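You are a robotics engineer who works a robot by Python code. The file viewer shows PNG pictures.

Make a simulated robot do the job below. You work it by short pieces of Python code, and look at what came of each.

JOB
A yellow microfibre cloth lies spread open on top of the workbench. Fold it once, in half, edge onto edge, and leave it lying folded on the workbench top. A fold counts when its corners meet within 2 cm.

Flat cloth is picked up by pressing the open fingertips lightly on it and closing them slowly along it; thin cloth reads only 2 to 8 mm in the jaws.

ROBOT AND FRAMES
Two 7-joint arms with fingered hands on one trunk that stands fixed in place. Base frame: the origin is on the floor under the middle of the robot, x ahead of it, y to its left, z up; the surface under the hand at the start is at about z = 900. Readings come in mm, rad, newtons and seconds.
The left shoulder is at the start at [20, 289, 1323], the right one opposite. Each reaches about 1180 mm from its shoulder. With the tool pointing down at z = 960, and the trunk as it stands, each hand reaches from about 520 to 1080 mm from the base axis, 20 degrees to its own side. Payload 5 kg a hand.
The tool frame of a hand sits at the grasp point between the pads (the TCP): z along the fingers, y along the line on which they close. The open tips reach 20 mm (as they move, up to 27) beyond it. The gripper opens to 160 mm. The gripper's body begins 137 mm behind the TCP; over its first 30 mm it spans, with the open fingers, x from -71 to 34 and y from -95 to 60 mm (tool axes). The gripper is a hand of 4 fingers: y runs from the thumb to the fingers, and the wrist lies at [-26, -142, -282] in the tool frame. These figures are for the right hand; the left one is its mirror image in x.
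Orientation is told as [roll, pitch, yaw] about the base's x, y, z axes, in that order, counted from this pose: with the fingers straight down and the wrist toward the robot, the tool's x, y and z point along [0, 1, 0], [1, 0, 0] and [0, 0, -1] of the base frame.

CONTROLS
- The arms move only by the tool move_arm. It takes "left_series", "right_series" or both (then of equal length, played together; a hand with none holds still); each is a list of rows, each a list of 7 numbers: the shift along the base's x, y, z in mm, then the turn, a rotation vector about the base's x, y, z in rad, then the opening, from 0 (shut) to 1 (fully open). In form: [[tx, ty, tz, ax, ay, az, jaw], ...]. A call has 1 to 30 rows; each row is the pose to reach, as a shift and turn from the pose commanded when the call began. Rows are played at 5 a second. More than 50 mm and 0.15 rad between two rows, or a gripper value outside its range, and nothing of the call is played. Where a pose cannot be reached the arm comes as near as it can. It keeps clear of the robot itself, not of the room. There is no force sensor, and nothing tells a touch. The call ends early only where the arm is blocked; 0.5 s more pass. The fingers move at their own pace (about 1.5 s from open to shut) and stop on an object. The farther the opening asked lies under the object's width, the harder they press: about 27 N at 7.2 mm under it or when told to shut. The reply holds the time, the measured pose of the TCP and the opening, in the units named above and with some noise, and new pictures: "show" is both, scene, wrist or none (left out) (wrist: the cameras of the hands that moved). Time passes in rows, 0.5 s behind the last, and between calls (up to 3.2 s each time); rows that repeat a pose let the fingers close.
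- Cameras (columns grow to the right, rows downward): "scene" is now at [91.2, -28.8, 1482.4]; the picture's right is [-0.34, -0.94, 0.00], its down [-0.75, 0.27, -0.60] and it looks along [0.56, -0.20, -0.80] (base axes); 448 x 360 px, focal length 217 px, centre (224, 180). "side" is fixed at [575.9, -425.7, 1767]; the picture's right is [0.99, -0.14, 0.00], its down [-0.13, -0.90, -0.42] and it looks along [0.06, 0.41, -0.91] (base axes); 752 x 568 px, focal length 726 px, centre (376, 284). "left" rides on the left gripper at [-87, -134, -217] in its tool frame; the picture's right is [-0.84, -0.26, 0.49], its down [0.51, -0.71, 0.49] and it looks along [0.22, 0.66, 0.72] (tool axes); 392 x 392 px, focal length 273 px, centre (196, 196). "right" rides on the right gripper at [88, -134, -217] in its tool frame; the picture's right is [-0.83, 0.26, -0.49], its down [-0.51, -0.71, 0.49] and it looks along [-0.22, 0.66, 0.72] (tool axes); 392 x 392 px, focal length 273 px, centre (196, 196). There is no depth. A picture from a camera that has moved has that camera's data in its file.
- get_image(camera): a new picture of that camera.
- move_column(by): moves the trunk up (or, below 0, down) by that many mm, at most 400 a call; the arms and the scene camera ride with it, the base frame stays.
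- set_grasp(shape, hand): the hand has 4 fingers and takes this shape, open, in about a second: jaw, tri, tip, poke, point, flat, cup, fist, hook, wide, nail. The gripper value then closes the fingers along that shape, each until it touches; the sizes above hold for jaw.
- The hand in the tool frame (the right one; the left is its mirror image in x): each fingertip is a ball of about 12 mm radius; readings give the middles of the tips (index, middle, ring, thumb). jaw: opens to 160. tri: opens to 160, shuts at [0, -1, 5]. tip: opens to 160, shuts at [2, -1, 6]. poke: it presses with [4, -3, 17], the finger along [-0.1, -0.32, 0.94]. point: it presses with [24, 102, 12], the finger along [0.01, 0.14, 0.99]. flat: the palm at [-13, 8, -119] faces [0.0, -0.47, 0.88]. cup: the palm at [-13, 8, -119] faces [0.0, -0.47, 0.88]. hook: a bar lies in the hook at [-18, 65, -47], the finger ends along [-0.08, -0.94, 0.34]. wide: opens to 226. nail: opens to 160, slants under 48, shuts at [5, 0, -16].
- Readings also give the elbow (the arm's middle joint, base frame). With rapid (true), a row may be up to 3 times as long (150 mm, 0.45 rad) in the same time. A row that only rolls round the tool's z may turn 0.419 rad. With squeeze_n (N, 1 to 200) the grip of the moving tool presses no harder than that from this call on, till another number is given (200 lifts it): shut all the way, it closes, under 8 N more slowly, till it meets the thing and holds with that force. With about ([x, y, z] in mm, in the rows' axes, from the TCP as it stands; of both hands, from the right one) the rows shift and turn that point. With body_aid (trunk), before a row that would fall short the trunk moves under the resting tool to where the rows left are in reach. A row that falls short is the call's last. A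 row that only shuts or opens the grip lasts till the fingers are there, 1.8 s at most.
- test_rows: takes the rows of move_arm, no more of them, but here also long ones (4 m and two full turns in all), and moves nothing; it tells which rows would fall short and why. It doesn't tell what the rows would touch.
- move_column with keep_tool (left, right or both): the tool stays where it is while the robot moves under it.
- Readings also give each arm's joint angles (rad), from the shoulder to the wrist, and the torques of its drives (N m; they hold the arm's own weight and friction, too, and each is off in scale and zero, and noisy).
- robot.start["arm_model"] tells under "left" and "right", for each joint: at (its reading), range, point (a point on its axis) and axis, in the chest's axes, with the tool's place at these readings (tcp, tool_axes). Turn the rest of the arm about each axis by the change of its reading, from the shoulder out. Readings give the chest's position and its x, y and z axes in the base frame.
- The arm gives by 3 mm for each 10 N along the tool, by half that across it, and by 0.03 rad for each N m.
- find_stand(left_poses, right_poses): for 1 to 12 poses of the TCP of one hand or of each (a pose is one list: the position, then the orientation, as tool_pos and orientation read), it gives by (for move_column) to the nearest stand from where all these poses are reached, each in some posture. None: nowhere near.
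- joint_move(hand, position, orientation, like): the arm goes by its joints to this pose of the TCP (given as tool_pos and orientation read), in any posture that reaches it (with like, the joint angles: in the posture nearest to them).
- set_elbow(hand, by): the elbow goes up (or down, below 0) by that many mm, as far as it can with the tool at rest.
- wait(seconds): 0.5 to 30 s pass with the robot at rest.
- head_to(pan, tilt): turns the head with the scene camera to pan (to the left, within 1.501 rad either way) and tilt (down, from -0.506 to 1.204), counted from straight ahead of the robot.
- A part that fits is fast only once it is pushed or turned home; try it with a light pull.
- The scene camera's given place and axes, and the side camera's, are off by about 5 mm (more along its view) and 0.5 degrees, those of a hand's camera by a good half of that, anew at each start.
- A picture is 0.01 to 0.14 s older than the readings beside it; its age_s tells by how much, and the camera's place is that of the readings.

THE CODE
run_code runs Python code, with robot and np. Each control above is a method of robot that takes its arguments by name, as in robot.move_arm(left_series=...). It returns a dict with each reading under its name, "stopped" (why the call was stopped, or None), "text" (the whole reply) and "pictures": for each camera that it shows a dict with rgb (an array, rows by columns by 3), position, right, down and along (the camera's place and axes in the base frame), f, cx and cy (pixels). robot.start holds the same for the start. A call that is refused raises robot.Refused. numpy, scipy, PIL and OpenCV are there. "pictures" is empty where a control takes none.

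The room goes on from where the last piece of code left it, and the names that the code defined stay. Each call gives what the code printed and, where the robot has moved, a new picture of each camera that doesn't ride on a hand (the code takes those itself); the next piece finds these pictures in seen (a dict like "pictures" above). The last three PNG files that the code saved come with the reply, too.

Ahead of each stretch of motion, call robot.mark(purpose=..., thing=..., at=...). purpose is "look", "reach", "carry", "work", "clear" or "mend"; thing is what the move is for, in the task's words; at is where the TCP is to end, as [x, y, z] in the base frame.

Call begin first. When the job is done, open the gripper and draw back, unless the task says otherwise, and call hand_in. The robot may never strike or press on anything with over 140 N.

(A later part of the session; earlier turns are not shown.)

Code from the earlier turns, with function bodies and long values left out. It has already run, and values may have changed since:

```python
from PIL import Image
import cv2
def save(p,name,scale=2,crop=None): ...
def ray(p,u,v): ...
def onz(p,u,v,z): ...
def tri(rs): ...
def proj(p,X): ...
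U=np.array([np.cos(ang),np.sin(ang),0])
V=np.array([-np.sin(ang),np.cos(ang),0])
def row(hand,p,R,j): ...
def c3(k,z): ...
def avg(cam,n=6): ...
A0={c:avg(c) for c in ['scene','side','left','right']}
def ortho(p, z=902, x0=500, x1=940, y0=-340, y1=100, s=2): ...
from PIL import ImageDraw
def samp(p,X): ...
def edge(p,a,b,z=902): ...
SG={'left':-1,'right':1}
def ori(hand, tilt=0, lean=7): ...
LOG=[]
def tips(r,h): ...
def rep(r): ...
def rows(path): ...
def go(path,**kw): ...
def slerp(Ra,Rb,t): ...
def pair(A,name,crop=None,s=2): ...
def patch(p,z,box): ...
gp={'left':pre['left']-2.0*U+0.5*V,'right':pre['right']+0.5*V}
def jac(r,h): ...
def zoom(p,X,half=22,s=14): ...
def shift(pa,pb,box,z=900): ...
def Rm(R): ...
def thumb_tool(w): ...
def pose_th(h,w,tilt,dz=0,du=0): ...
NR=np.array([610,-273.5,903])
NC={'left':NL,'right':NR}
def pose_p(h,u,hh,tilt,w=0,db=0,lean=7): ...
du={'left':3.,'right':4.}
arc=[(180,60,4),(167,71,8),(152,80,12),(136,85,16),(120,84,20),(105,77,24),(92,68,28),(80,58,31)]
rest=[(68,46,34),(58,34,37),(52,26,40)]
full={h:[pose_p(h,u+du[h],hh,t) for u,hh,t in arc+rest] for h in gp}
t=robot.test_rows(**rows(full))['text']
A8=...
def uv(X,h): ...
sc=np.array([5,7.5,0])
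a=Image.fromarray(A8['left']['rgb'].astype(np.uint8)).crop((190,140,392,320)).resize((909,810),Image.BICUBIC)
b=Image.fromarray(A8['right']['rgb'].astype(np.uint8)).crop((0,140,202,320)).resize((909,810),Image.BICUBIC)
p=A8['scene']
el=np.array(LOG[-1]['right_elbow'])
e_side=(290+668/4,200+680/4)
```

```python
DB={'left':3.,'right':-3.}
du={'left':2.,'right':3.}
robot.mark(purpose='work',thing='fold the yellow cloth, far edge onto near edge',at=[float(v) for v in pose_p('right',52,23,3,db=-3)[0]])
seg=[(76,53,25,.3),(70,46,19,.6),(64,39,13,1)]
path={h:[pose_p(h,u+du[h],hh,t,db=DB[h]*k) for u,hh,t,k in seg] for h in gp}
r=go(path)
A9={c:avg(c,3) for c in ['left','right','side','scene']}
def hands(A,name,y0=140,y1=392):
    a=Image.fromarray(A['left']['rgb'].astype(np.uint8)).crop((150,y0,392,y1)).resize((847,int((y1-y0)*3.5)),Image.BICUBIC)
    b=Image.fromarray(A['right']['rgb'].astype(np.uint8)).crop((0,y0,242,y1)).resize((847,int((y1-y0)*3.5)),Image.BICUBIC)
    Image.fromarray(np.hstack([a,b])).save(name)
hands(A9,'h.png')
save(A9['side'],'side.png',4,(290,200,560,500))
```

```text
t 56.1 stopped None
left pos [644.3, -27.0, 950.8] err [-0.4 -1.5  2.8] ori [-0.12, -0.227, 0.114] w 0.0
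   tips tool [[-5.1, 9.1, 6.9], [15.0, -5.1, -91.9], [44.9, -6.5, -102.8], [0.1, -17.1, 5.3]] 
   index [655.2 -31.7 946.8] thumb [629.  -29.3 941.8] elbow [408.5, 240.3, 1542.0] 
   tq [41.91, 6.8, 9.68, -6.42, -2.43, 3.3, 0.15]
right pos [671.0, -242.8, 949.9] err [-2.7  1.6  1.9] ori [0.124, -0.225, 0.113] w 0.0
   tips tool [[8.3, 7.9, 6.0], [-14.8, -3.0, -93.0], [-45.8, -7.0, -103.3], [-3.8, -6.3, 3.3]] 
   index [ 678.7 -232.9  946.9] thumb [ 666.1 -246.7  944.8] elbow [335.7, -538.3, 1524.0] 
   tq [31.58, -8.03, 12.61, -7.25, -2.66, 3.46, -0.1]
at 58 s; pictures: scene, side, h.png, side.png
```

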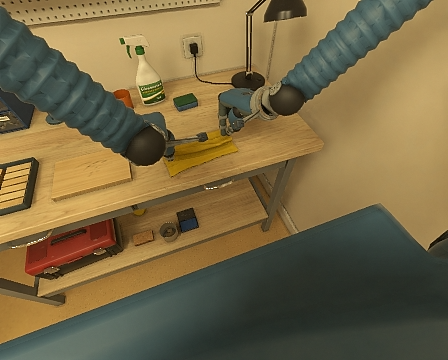

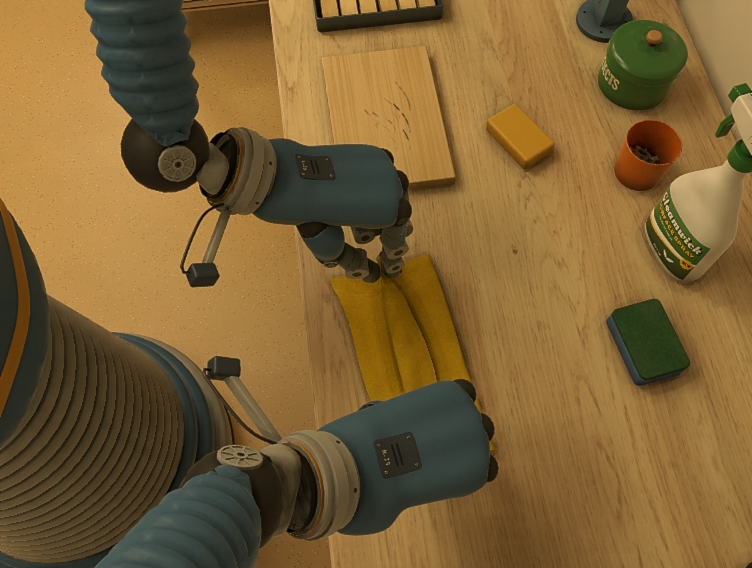

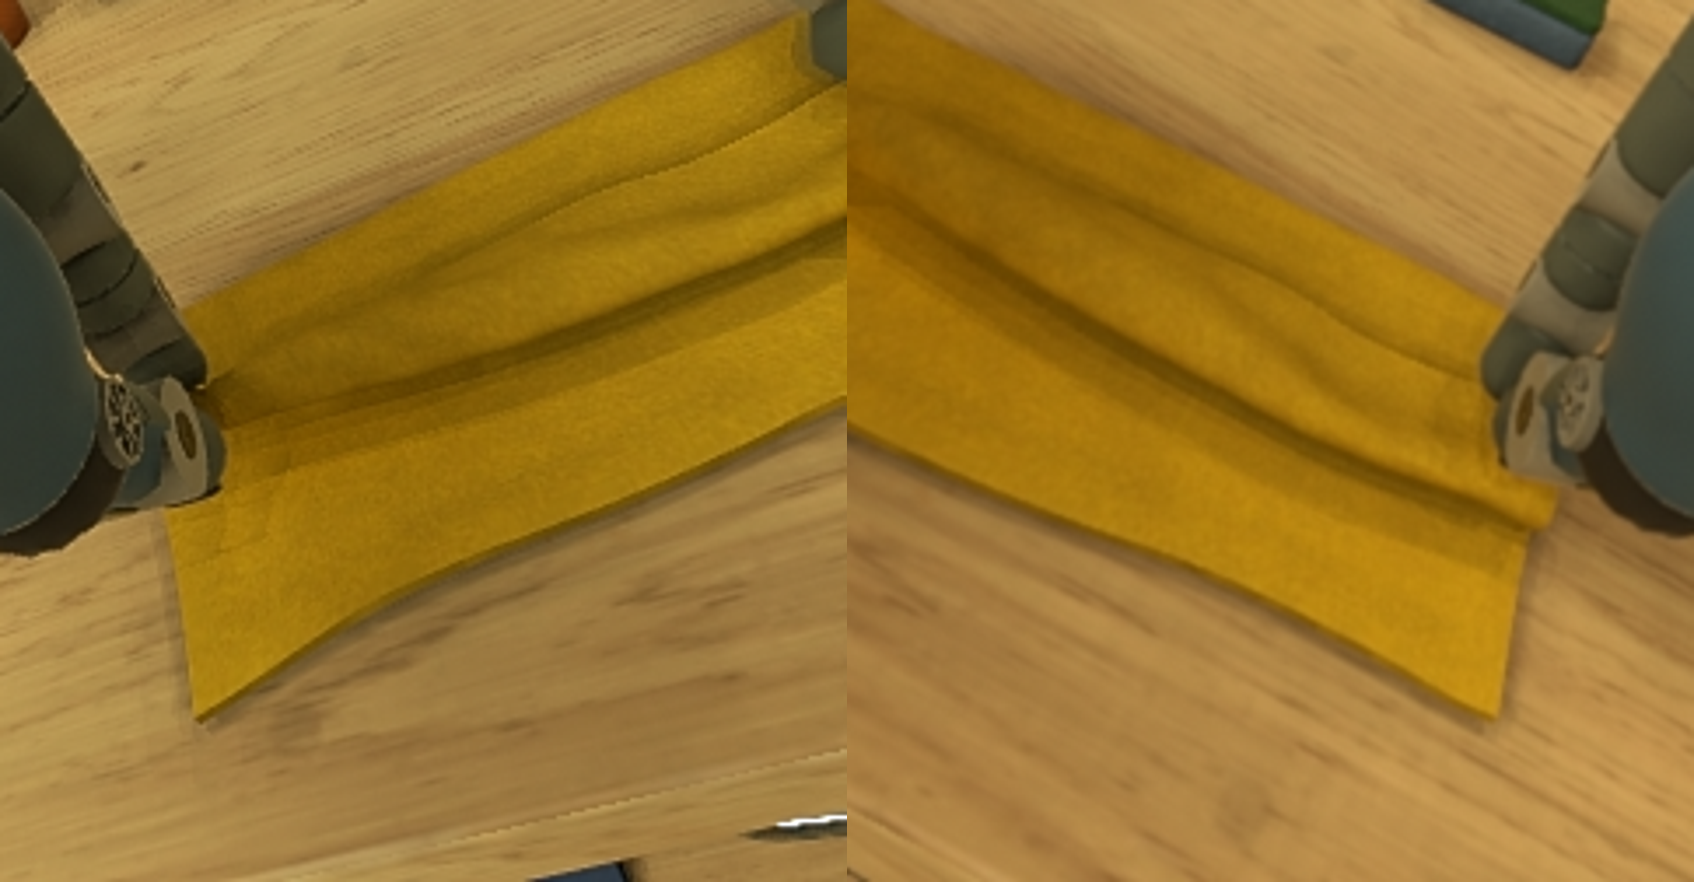

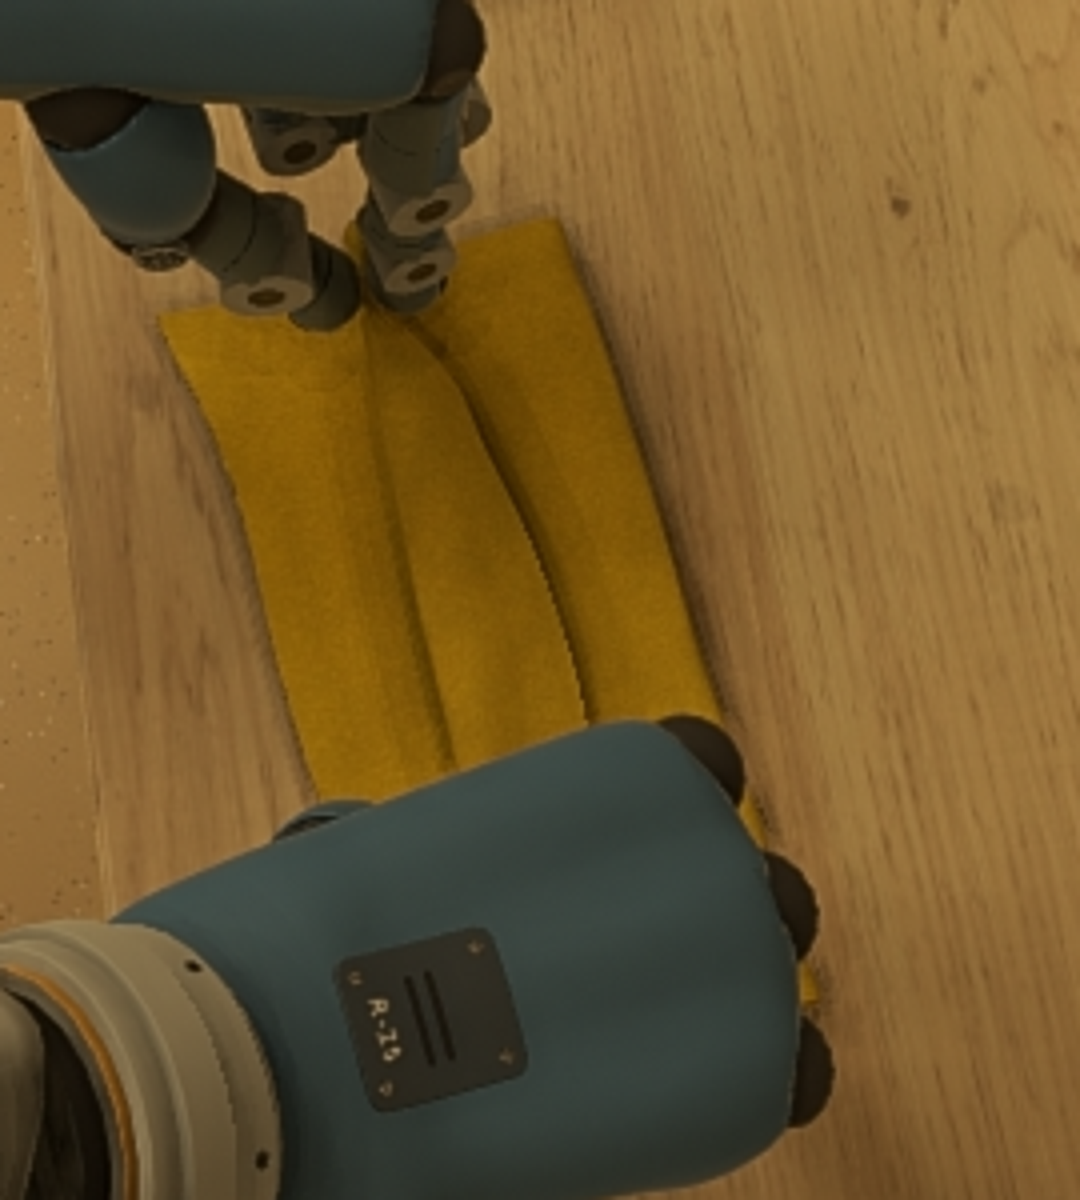

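```python
def orthoC(p,z,s=3,u0=-30,u1=170,v0=-40,v1=300,off=np.zeros(3),grid=True):
    # cloth frame: origin NR, up = U, left = V
    us=np.arange(u1,u0,-1/s);vs=np.arange(v1,v0,-1/s)
    UU,VV=np.meshgrid(us,vs,indexing='ij')
    X=np.array([NR[0],NR[1],z])+UU[...,None]*U+VV[...,None]*V-off
    d=X-p['position']; w=d@p['along']
    u=p['cx']+p['f']*(d@p['right'])/w-0.5; v=p['cy']+p['f']*(d@p['down'])/w-0.5
    im=cv2.remap(np.asarray(p['rgb'],np.float32),u.astype(np.float32),v.astype(np.float32),cv2.INTER_CUBIC).clip(0,255).astype(np.uint8)
    im=Image.fromarray(im)
    if grid:
        d=ImageDraw.Draw(im)
        for a in range(0,int(u1),50):
            for b in range(0,int(v1),50):
                x=(v1-b)*s;y=(u1-a)*s;d.line([x-4,y,x+4,y],fill='blue');d.line([x,y-4,x,y+4],fill='blue')
    return np.array(im)
A9={c:avg(c,6) for c in ['left','right','side','scene']}
rc=np.array([-4.,-1,0])
Image.fromarray(np.vstack([np.hstack([orthoC(A9['left'],912),orthoC(A9['right'],912,off=rc)]),np.hstack([orthoC(A9['side'],912,off=sc),orthoC(A9['scene'],912,off=np.array([3,-2,0]))])])).save('o1.png')
save(A9['scene'],'scene.png',10,(160,110,260,185))
im=A9['right']['rgb'][190:330,130:260]; im=np.clip((im-im.min())/(im.max()-im.min())*255,0,255)
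Image.fromarray(im.astype(np.uint8)).resize((130*7,140*7),Image.BICUBIC).save('z.png')
```

```text
at 63 s; pictures: scene.png, z.png
```

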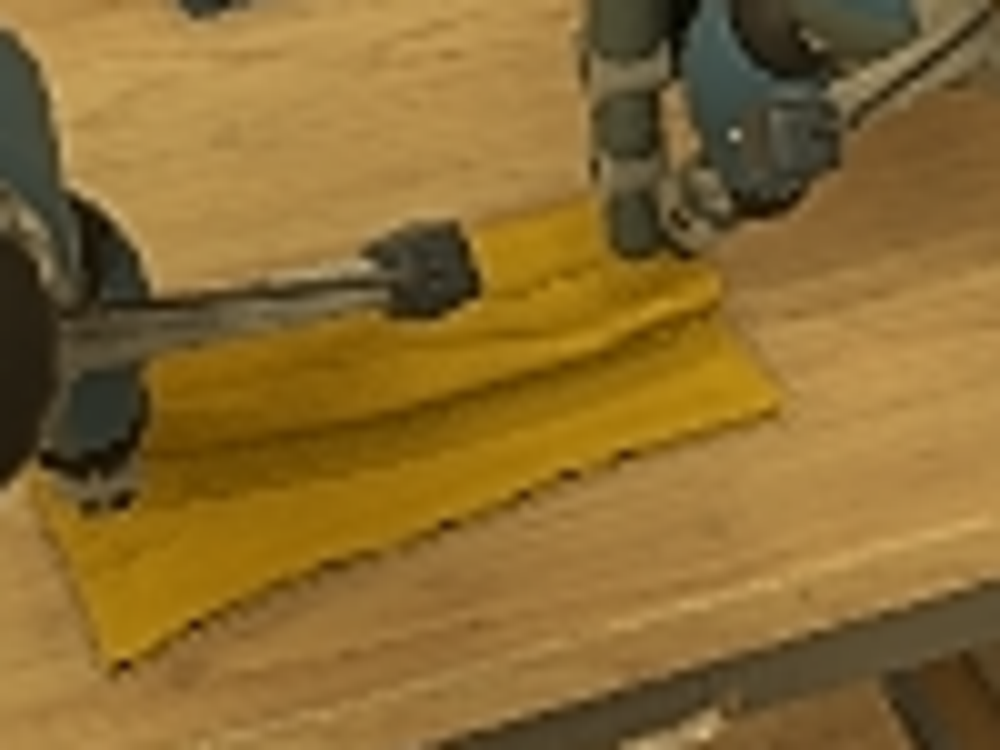

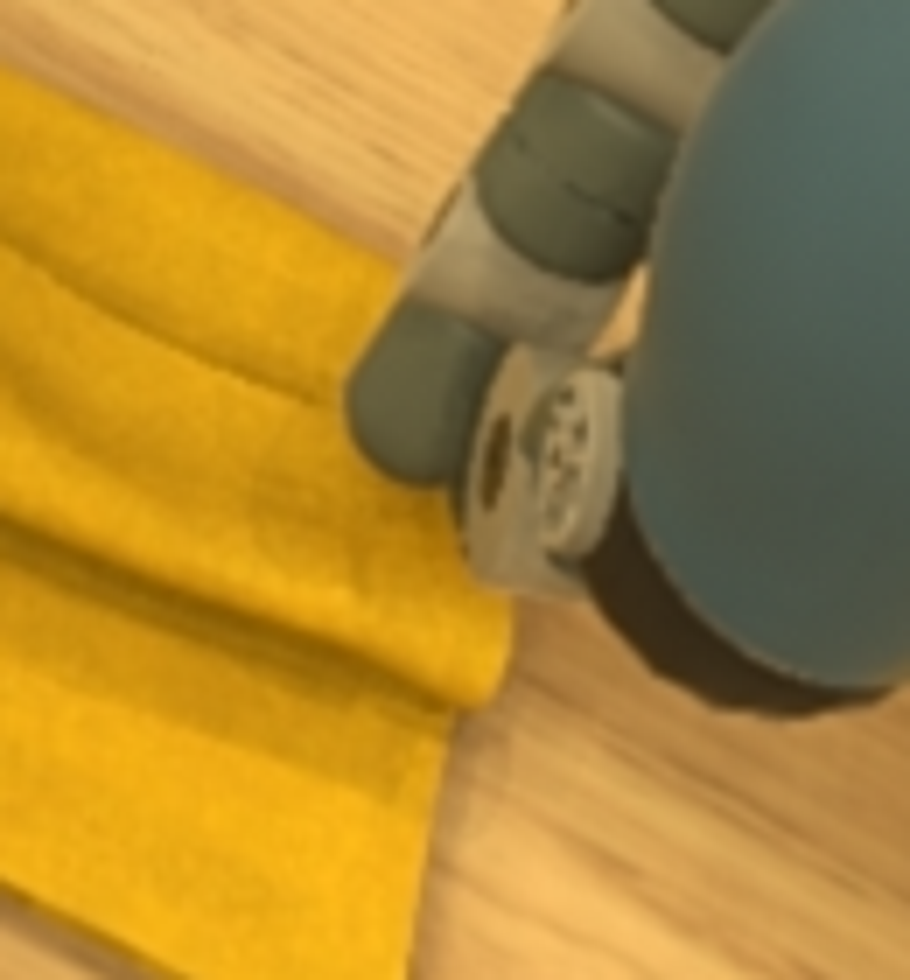

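```python
Image.fromarray(np.vstack([np.hstack([orthoC(A9['left'],912),orthoC(A9['right'],912,off=rc)]),np.hstack([orthoC(A9['side'],912,off=sc),orthoC(A9['scene'],912,off=np.array([3,-2,0]))])])).save('top9.png')
print(robot.test_rows(left_series=[[0,0,0,0,0,0,0]],right_series=[[0,0,0,0,0,0,0]])['text'])
```

```text
every row is in reach
left fingertips at the last pose, as now bent (base frame): [[655.0, -29.0, 947.0], [618.0, -2.0, 1037.0], [610.0, 28.0, 1044.0], [630.0, -28.0, 941.0]]
right fingertips at the last pose, as now bent (base frame): [[676.0, -236.0, 946.0], [653.0, -272.0, 1036.0], [651.0, -305.0, 1043.0], [673.0, -255.0, 948.0]]
at 67 s; pictures: scene, side
```

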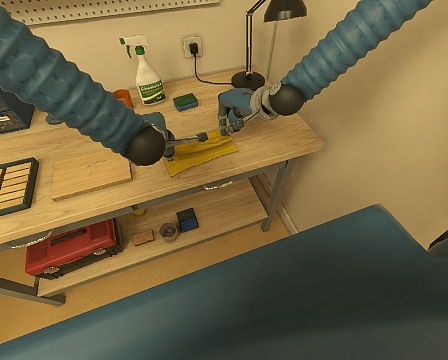

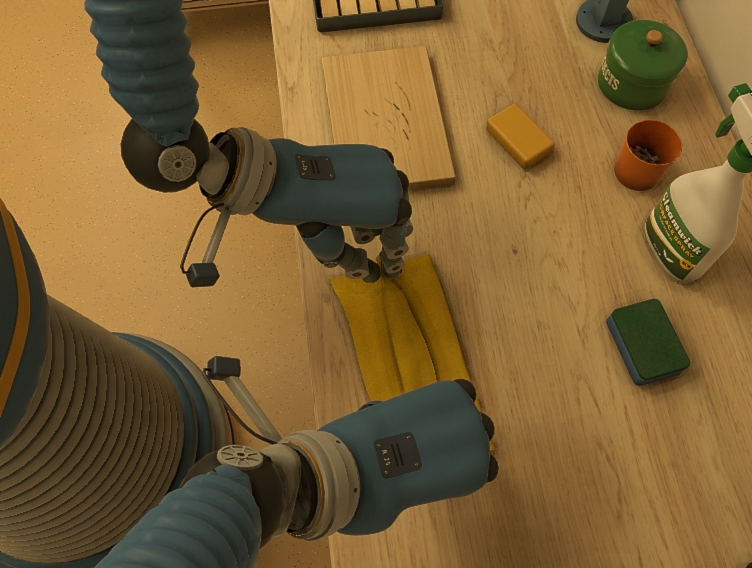

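View /workdir/runs/start0/top9.png

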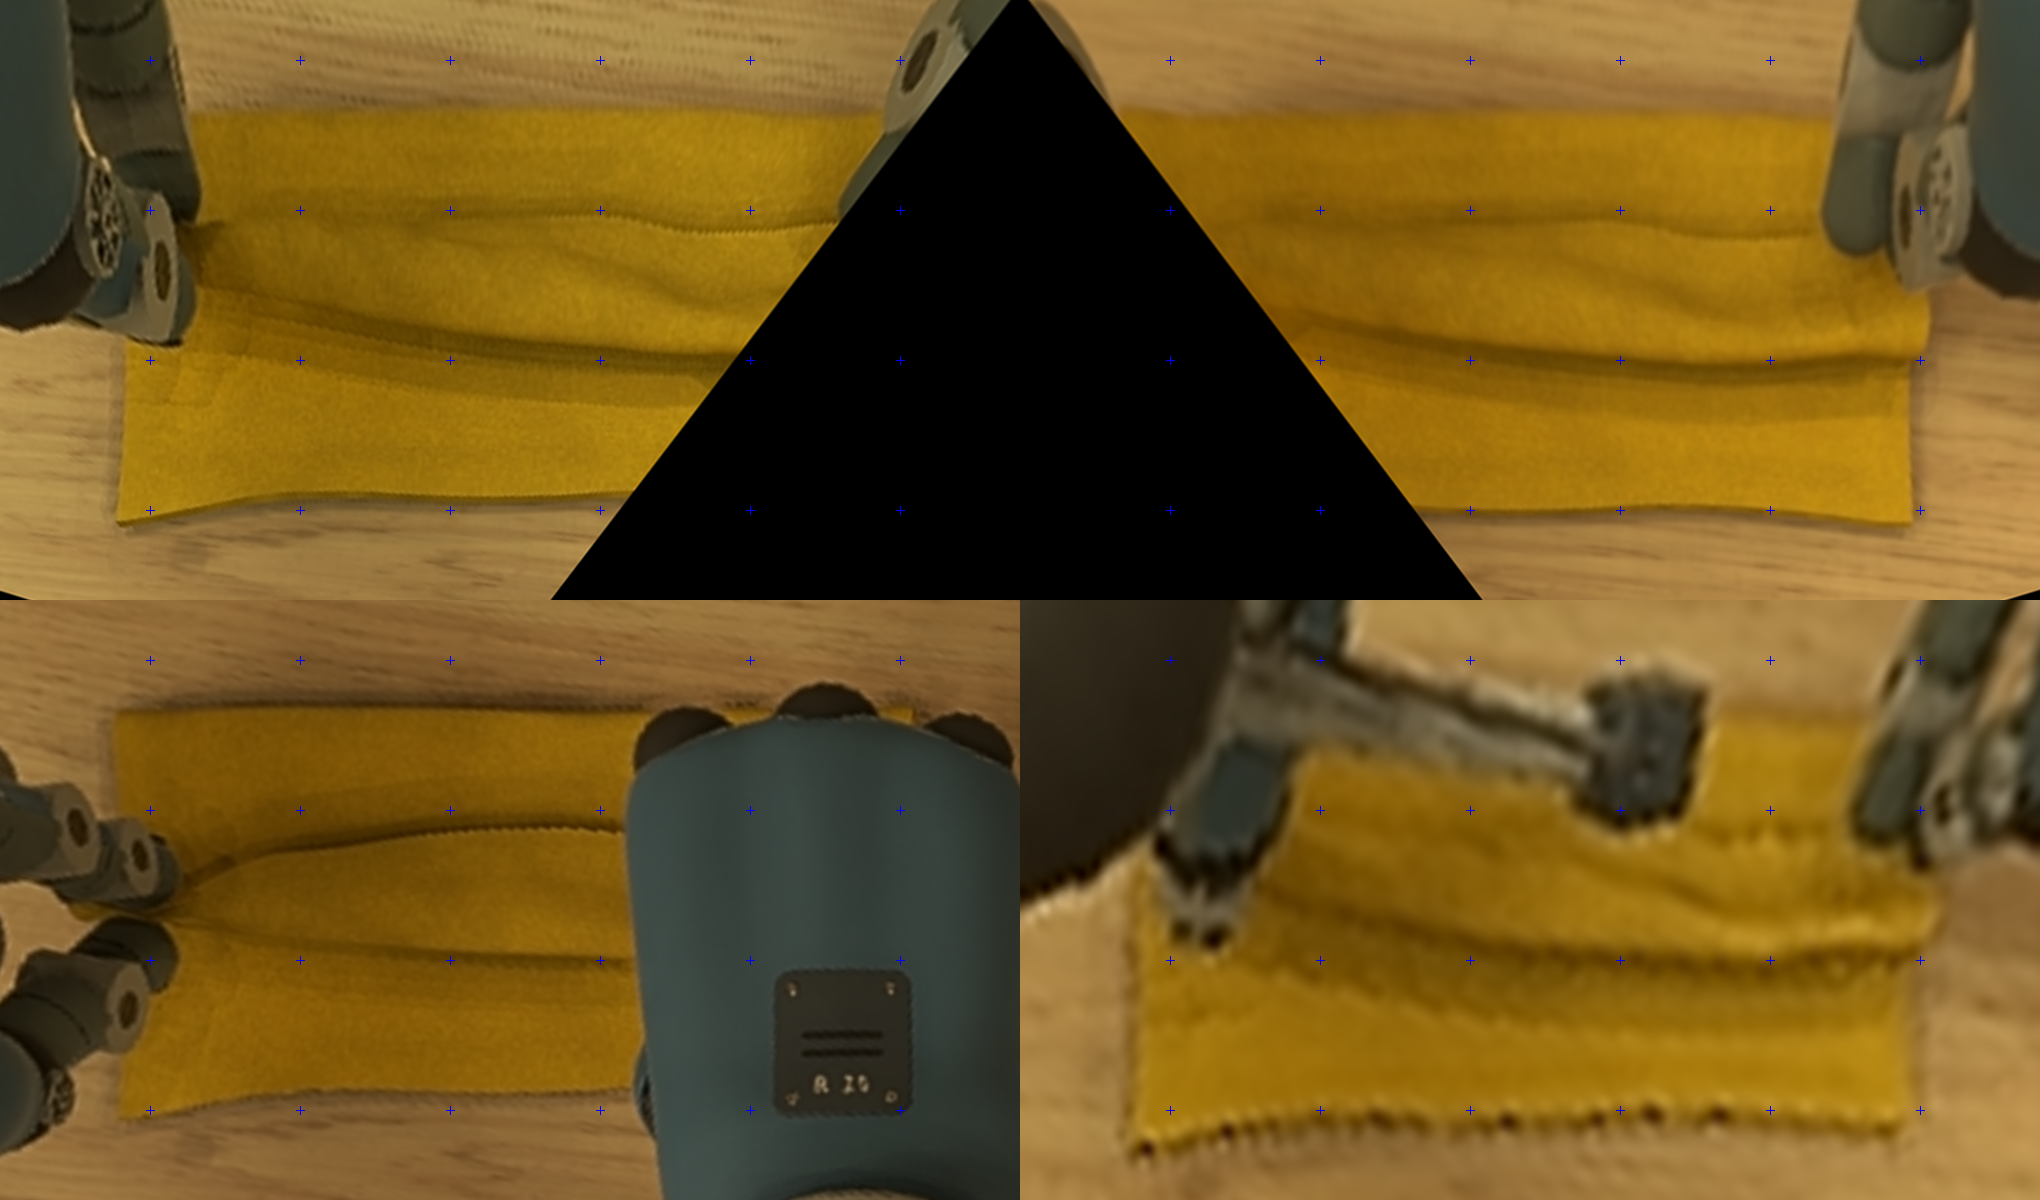

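```python
def idx_tool(h,w): return np.array([1.4*SG[h],(12.3 if h=='right' else 13)+w/2,7.])
ZE={'left':2.8,'right':2.0}
def pose_i(h,u,b,zc,tilt,w,lean=7):
    R=ori(h,tilt,lean); X=NC[h]+u*U+b*SG[h]*V; X[2]=zc-ZE[h]
    return (X-Rm(R)@idx_tool(h,w),R,w/160)
L=[pose_p('left',u+2,hh,t,db=3) for u,hh,t in [(58,32,8),(53,25,3),(50,21,0)]]
L+=[pose_i('left',u,24,zc,t,w) for u,zc,t,w in [(67,927,-3,16),(69,926,-6,34),(71,925,-9,52),(72,924,-12,70),(72,923.5,-12,70)]]
Rr=[pose_i('right',u,b,zc,t,w) for u,b,zc,t,w in [(83,29,949,9,18),(90,32,949,5,36),(96,35,947,1,54),(101,38,943,-3,70),(104,40,938,-7,70),(105,40,932,-10,70),(105,40,926,-12,70),(104,40,923.5,-12,70)]]
path={'left':L,'right':Rr}
t=robot.test_rows(**rows(path))['text'];print(t)
if t.startswith('every'):
    robot.mark(purpose='mend',thing='turned-back edge of the yellow cloth',at=[float(v) for v in Rr[-1][0]])
    r=go(path)
    A10={c:avg(c,3) for c in ['left','right','side','scene']}
    hands(A10,'h.png')
    save(A10['side'],'side.png',4,(290,200,560,500))
    for h in gp: print(h,uv(tips(r,h)[0],h))
```

```text
every row is in reach
left fingertips at the last pose, as now bent (base frame): [[614.0, -34.0, 932.0], [617.0, -2.0, 1029.0], [612.0, 29.0, 1036.0], [588.0, -33.0, 938.0]]
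right fingertips at the last pose, as now bent (base frame): [[665.0, -221.0, 935.0], [682.0, -252.0, 1028.0], [683.0, -285.0, 1037.0], [663.0, -240.0, 938.0]]
t 72.4 stopped None
left pos [606.8, -29.7, 940.9] err [1.  0.3 3.6] ori [-0.122, 0.211, 0.12] w 67.2
   tips tool [[-1.3, 46.9, 5.7], [14.9, -5.0, -73.8], [44.8, -11.0, -86.9], [0.1, -49.3, 5.0]] 
   index [651.4 -26.3 925.7] thumb [558.  -36.1 946.4] elbow [400.6, 268.3, 1559.9] 
   tq [41.27, 6.51, 10.54, -10.5, -1.61, 0.46, 0.07]
right pos [664.1, -227.5, 940.4] err [-0.2  1.6  2.4] ori [0.125, 0.212, 0.117] w 66.9
   tips tool [[-0.3, 46.9, 6.0], [-14.9, -5.7, -74.2], [-45.3, -10.9, -87.5], [0.0, -49.6, 5.0]] 
   index [ 708.3 -221.8  924.7] thumb [ 614.8 -232.7  946. ] elbow [368.1, -346.9, 1600.8] 
   tq [33.97, -1.9, 2.76, -18.0, 0.34, 1.94, 0.01]
left [ 72.2 -23.4  22.7]
right [103.7  39.8  21.7]
at 72 s; pictures: scene, side, h.png, side.png
```

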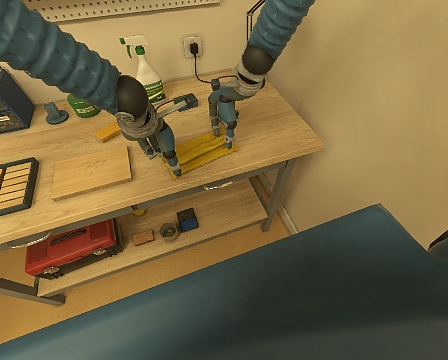

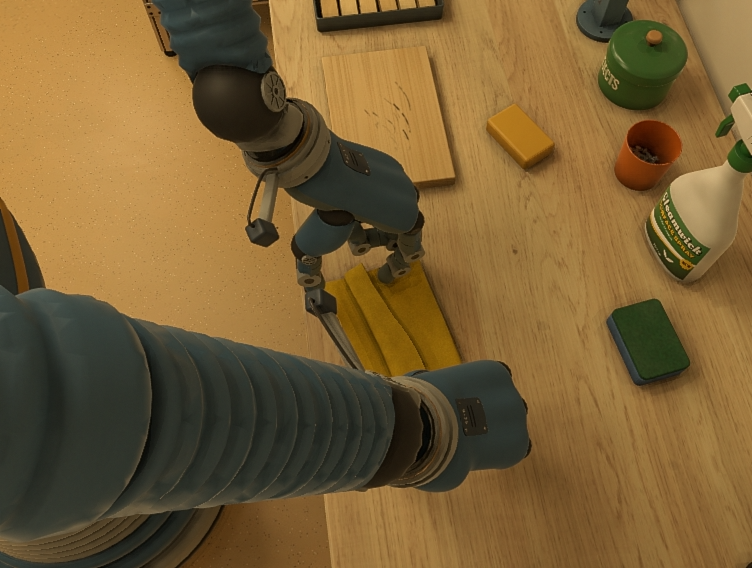

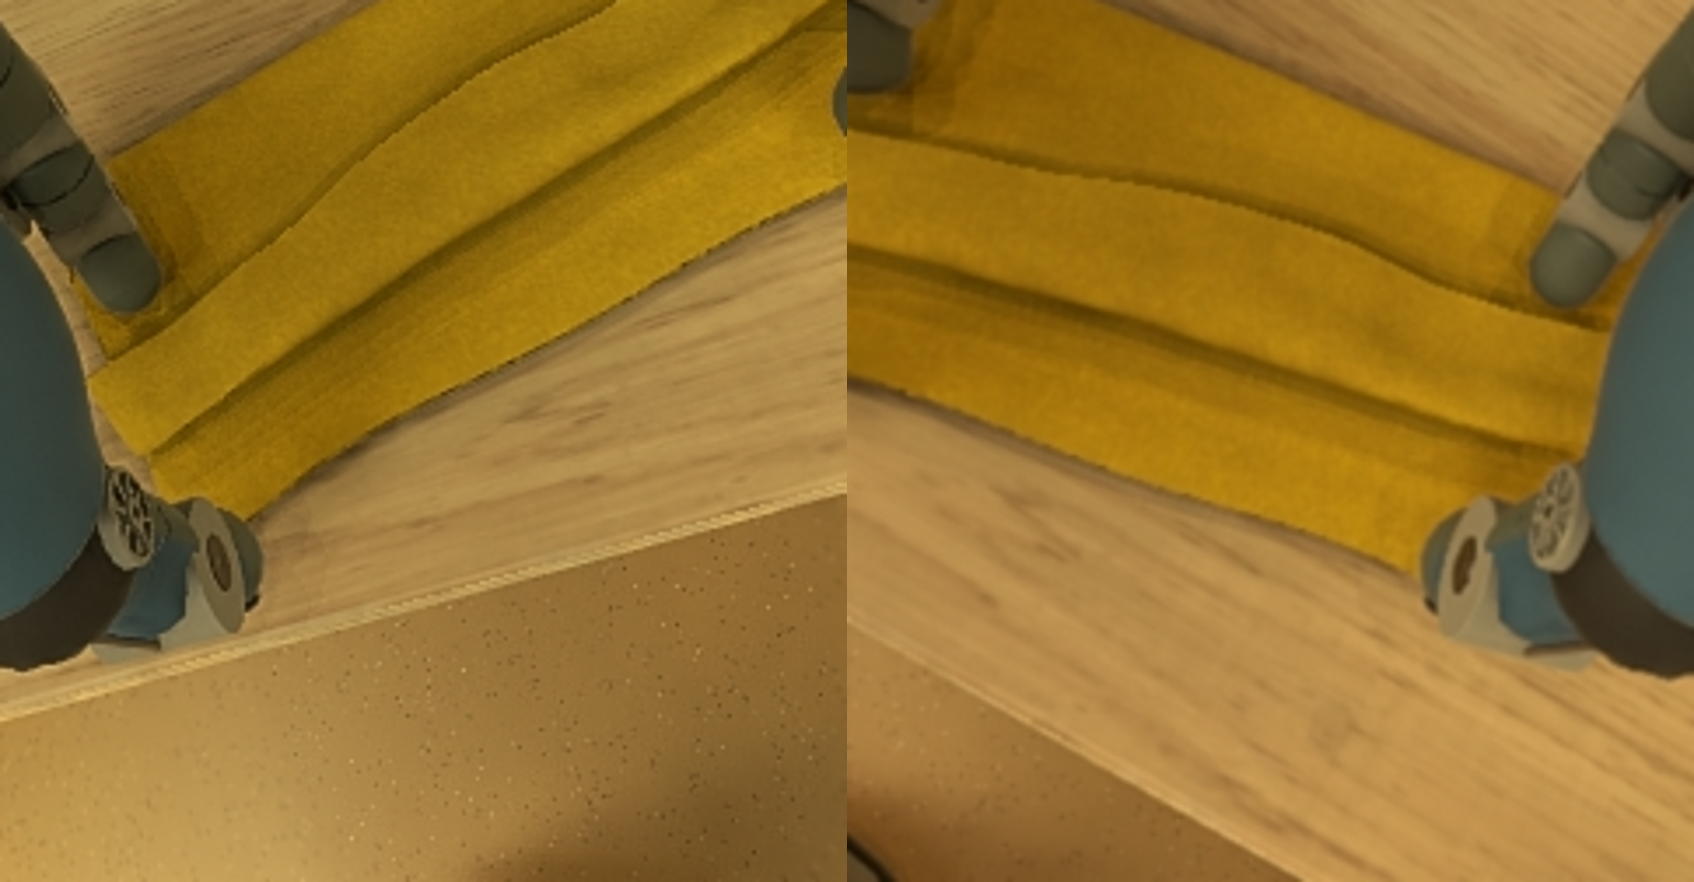

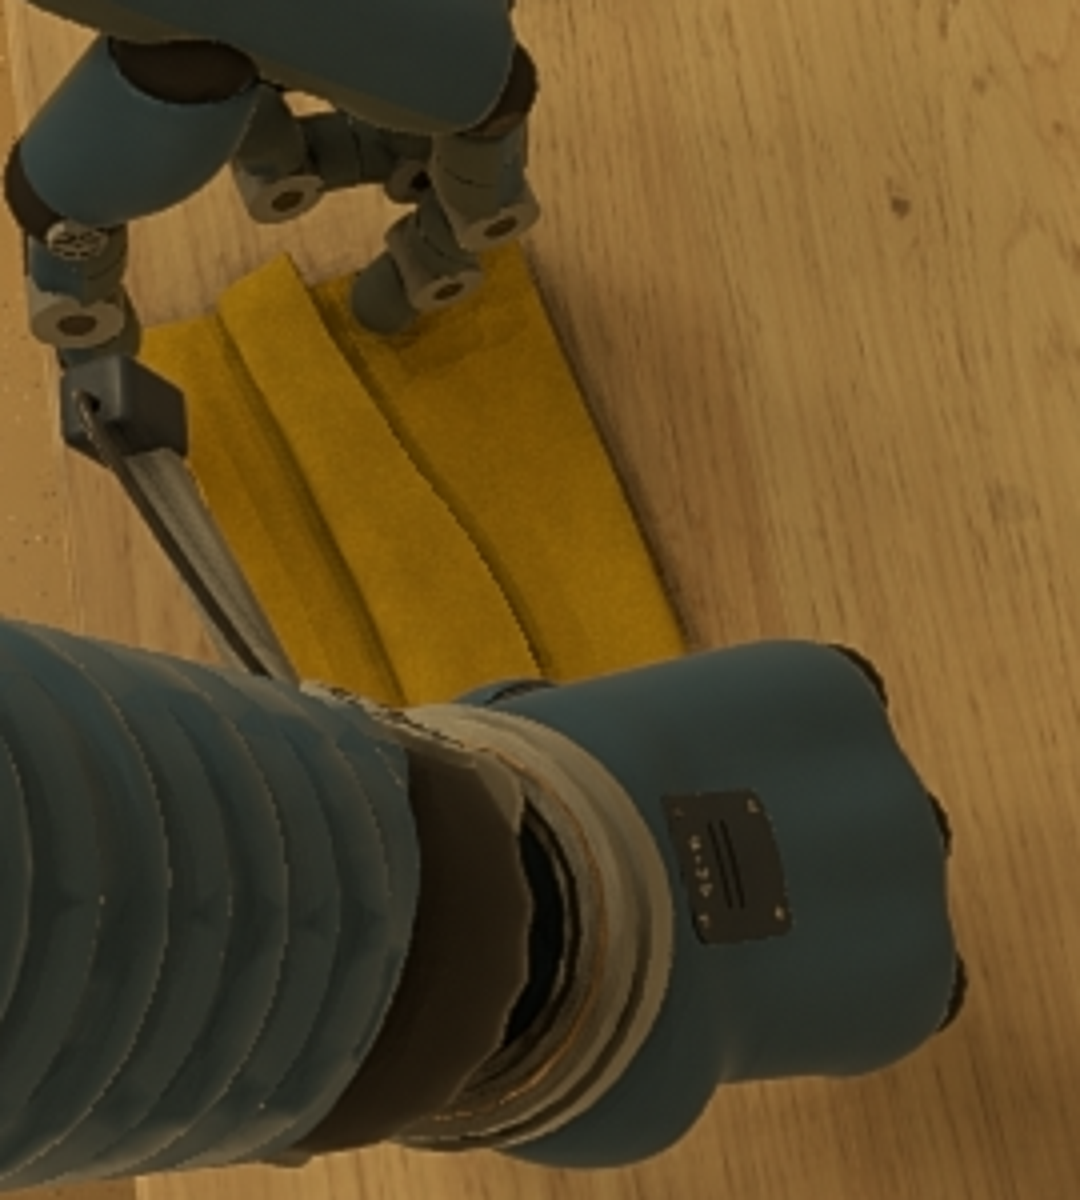

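```python
A10={c:avg(c,5) for c in ['left','right','side','scene']}
def top(A,name,z=908,**k):
    Image.fromarray(np.vstack([np.hstack([orthoC(A['left'],z,**k),orthoC(A['right'],z,off=rc,**k)]),np.hstack([orthoC(A['side'],z,off=sc,**k),orthoC(A['scene'],z,off=np.array([3,-2,0]),**k)])])).save(name)
top(A10,'top10.png',u0=-50,u1=160)
```

```text
at 72 s; pictures: none, as the robot has not moved
```

View /workdir/runs/start0/top10.png

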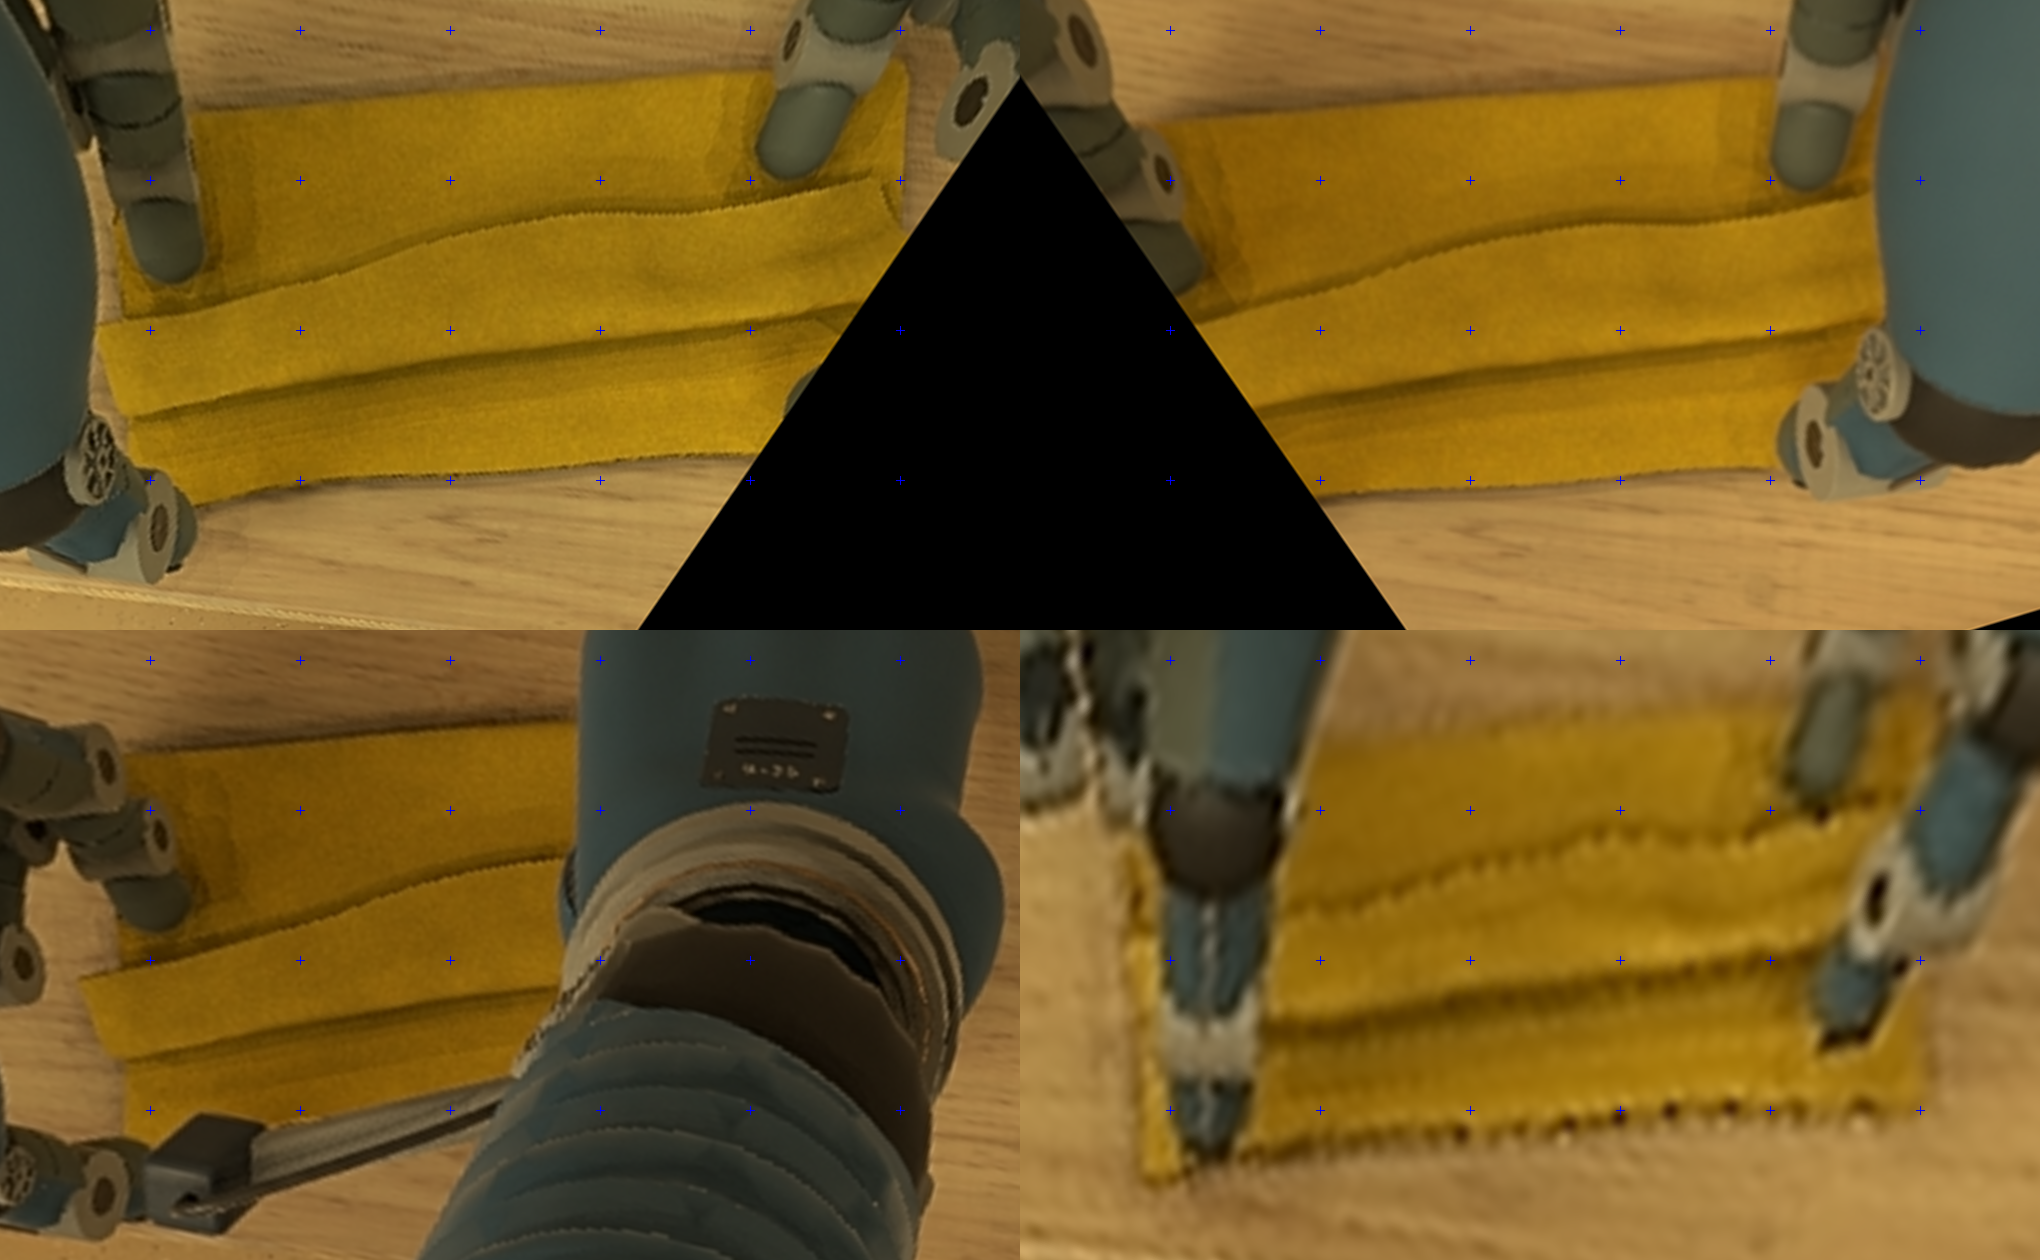

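```python
L=[pose_i('left',u,24+0.05*(72-u),zc,-12,70) for u,zc in [(68,922.8),(63,922.3),(58,922),(53,922),(48,922)]]
Rr=[pose_i('right',u,40-0.05*(104-u),zc,-12,70) for u,zc in [(102,922.2),(96,921.8),(88,921.8),(80,921.8),(72,921.8)]]
robot.mark(purpose='mend',thing='roll out the turned-back edge of the yellow cloth',at=[float(v) for v in pose_i('right',5,35,922,-12,70)[0]])
r=go({'left':L,'right':Rr})
A11={c:avg(c,3) for c in ['left','right','side','scene']}
for h in gp: print(h,uv(tips(r,h)[0],h))
top(A11,'top11.png',u0=-50,u1=160)
```

```text
t 73.9 stopped None
left pos [581.7, -33.9, 938.8] err [-0.4  0.1  3. ] ori [-0.122, 0.206, 0.121] w 67.3
   tips tool [[-1.3, 46.9, 5.7], [14.9, -5.0, -73.8], [44.8, -11.0, -86.9], [0.1, -49.3, 5.0]] 
   index [626.4 -30.5 923.8] thumb [532.8 -40.4 944. ] elbow [395.9, 262.3, 1566.0] 
   tq [41.83, 5.51, 11.48, -10.32, -1.49, 0.72, -0.02]
right pos [632.1, -233.6, 937.6] err [-0.6  0.8  1.3] ori [0.122, 0.207, 0.115] w 67.2
   tips tool [[-0.3, 46.9, 6.0], [-14.9, -5.7, -74.2], [-45.3, -10.9, -87.5], [0.0, -49.6, 5.0]] 
   index [ 676.4 -228.   922.1] thumb [ 582.8 -238.7  942.9] elbow [360.6, -369.5, 1604.9] 
   tq [33.64, -2.6, 4.38, -16.56, 0.05, 1.7, -0.04]
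left [ 46.8 -24.6  20.8]
right [71.3 37.4 19.1]
at 74 s; pictures: scene, side
```

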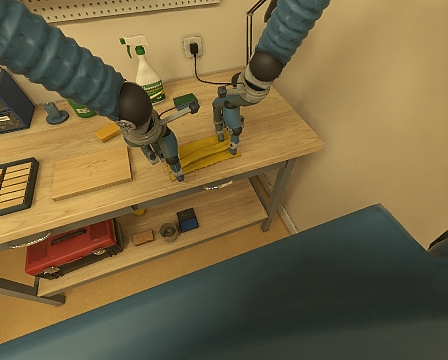

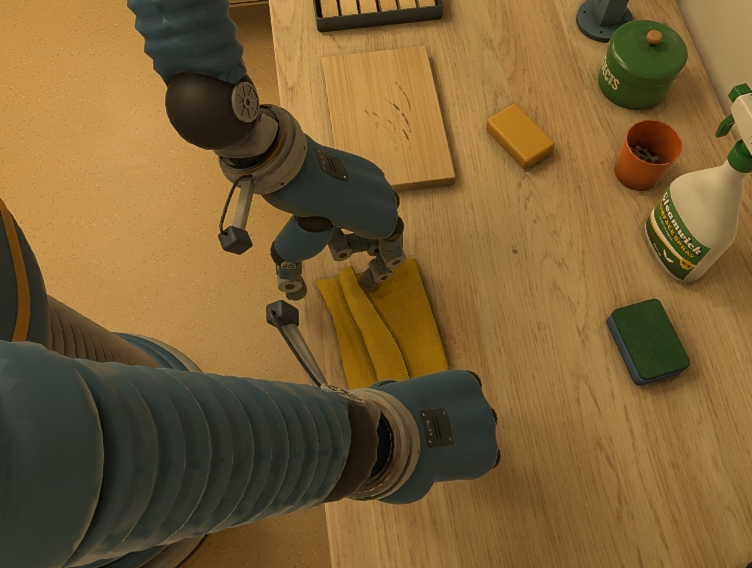

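View /workdir/runs/start0/top11.png

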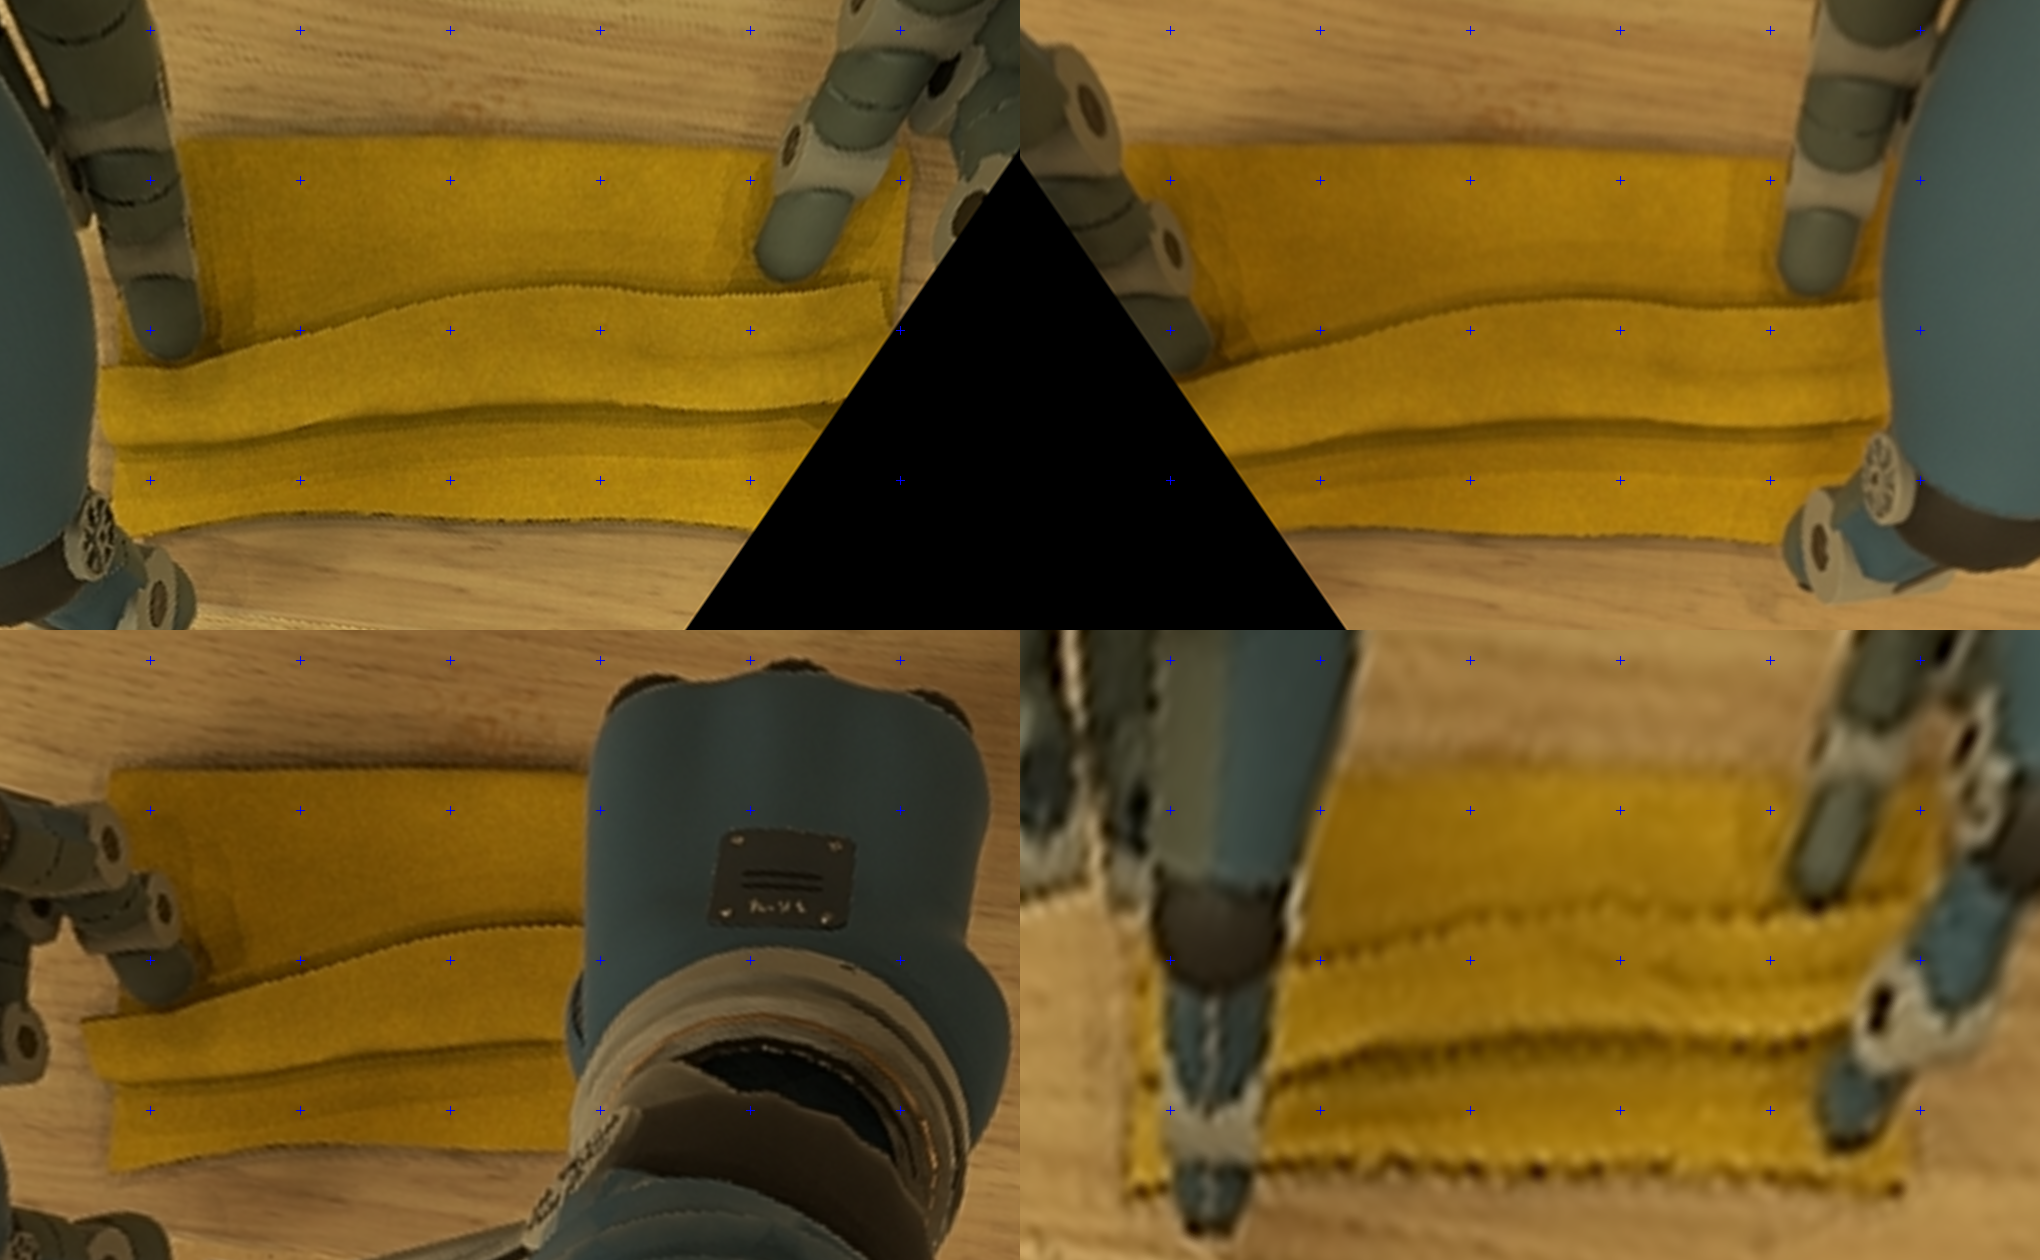

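```python
L=[pose_i('left',u,25.2,zc,-12,70) for u,zc in [(43,923.5),(38,926.5),(32,929),(26,930),(20,930)]]
robot.mark(purpose='mend',thing='turn over the turned-back edge of the yellow cloth',at=[float(v) for v in pose_i('left',-15,25,924,-12,70)[0]])
r=go({'left':L})
A12={c:avg(c,3) for c in ['left','right','side','scene']}
for h in gp: print(h,uv(tips(r,h)[0],h))
top(A12,'top12.png',u0=-50,u1=160)
```

```text
t 75.5 stopped None
left pos [555.4, -36.4, 947.4] err [1.1 0.9 3.6] ori [-0.122, 0.206, 0.121] w 67.3
   tips tool [[-1.3, 46.9, 5.7], [14.9, -5.0, -73.8], [44.8, -11.0, -86.9], [0.1, -49.3, 5.0]] 
   index [600.1 -33.  932.4] thumb [506.5 -42.9 952.6] elbow [388.5, 259.3, 1581.5] 
   tq [39.42, 6.65, 10.59, -9.56, -1.65, 0.69, 0.05]
right pos [632.2, -233.7, 937.3] err [-0.5  0.7  1. ] ori [0.126, 0.211, 0.116] w 67.2
   tips tool [[-0.3, 46.9, 6.0], [-14.9, -5.7, -74.2], [-45.3, -10.9, -87.5], [0.0, -49.6, 5.0]] 
   index [ 676.5 -228.1  921.6] thumb [ 582.9 -238.8  942.8] elbow [358.8, -365.1, 1608.1] 
   tq [32.84, -3.26, 4.84, -15.19, -0.04, 1.91, -0.01]
left [ 20.4 -24.   29.4]
right [71.3 37.4 18.6]
at 75 s; pictures: scene, side
```

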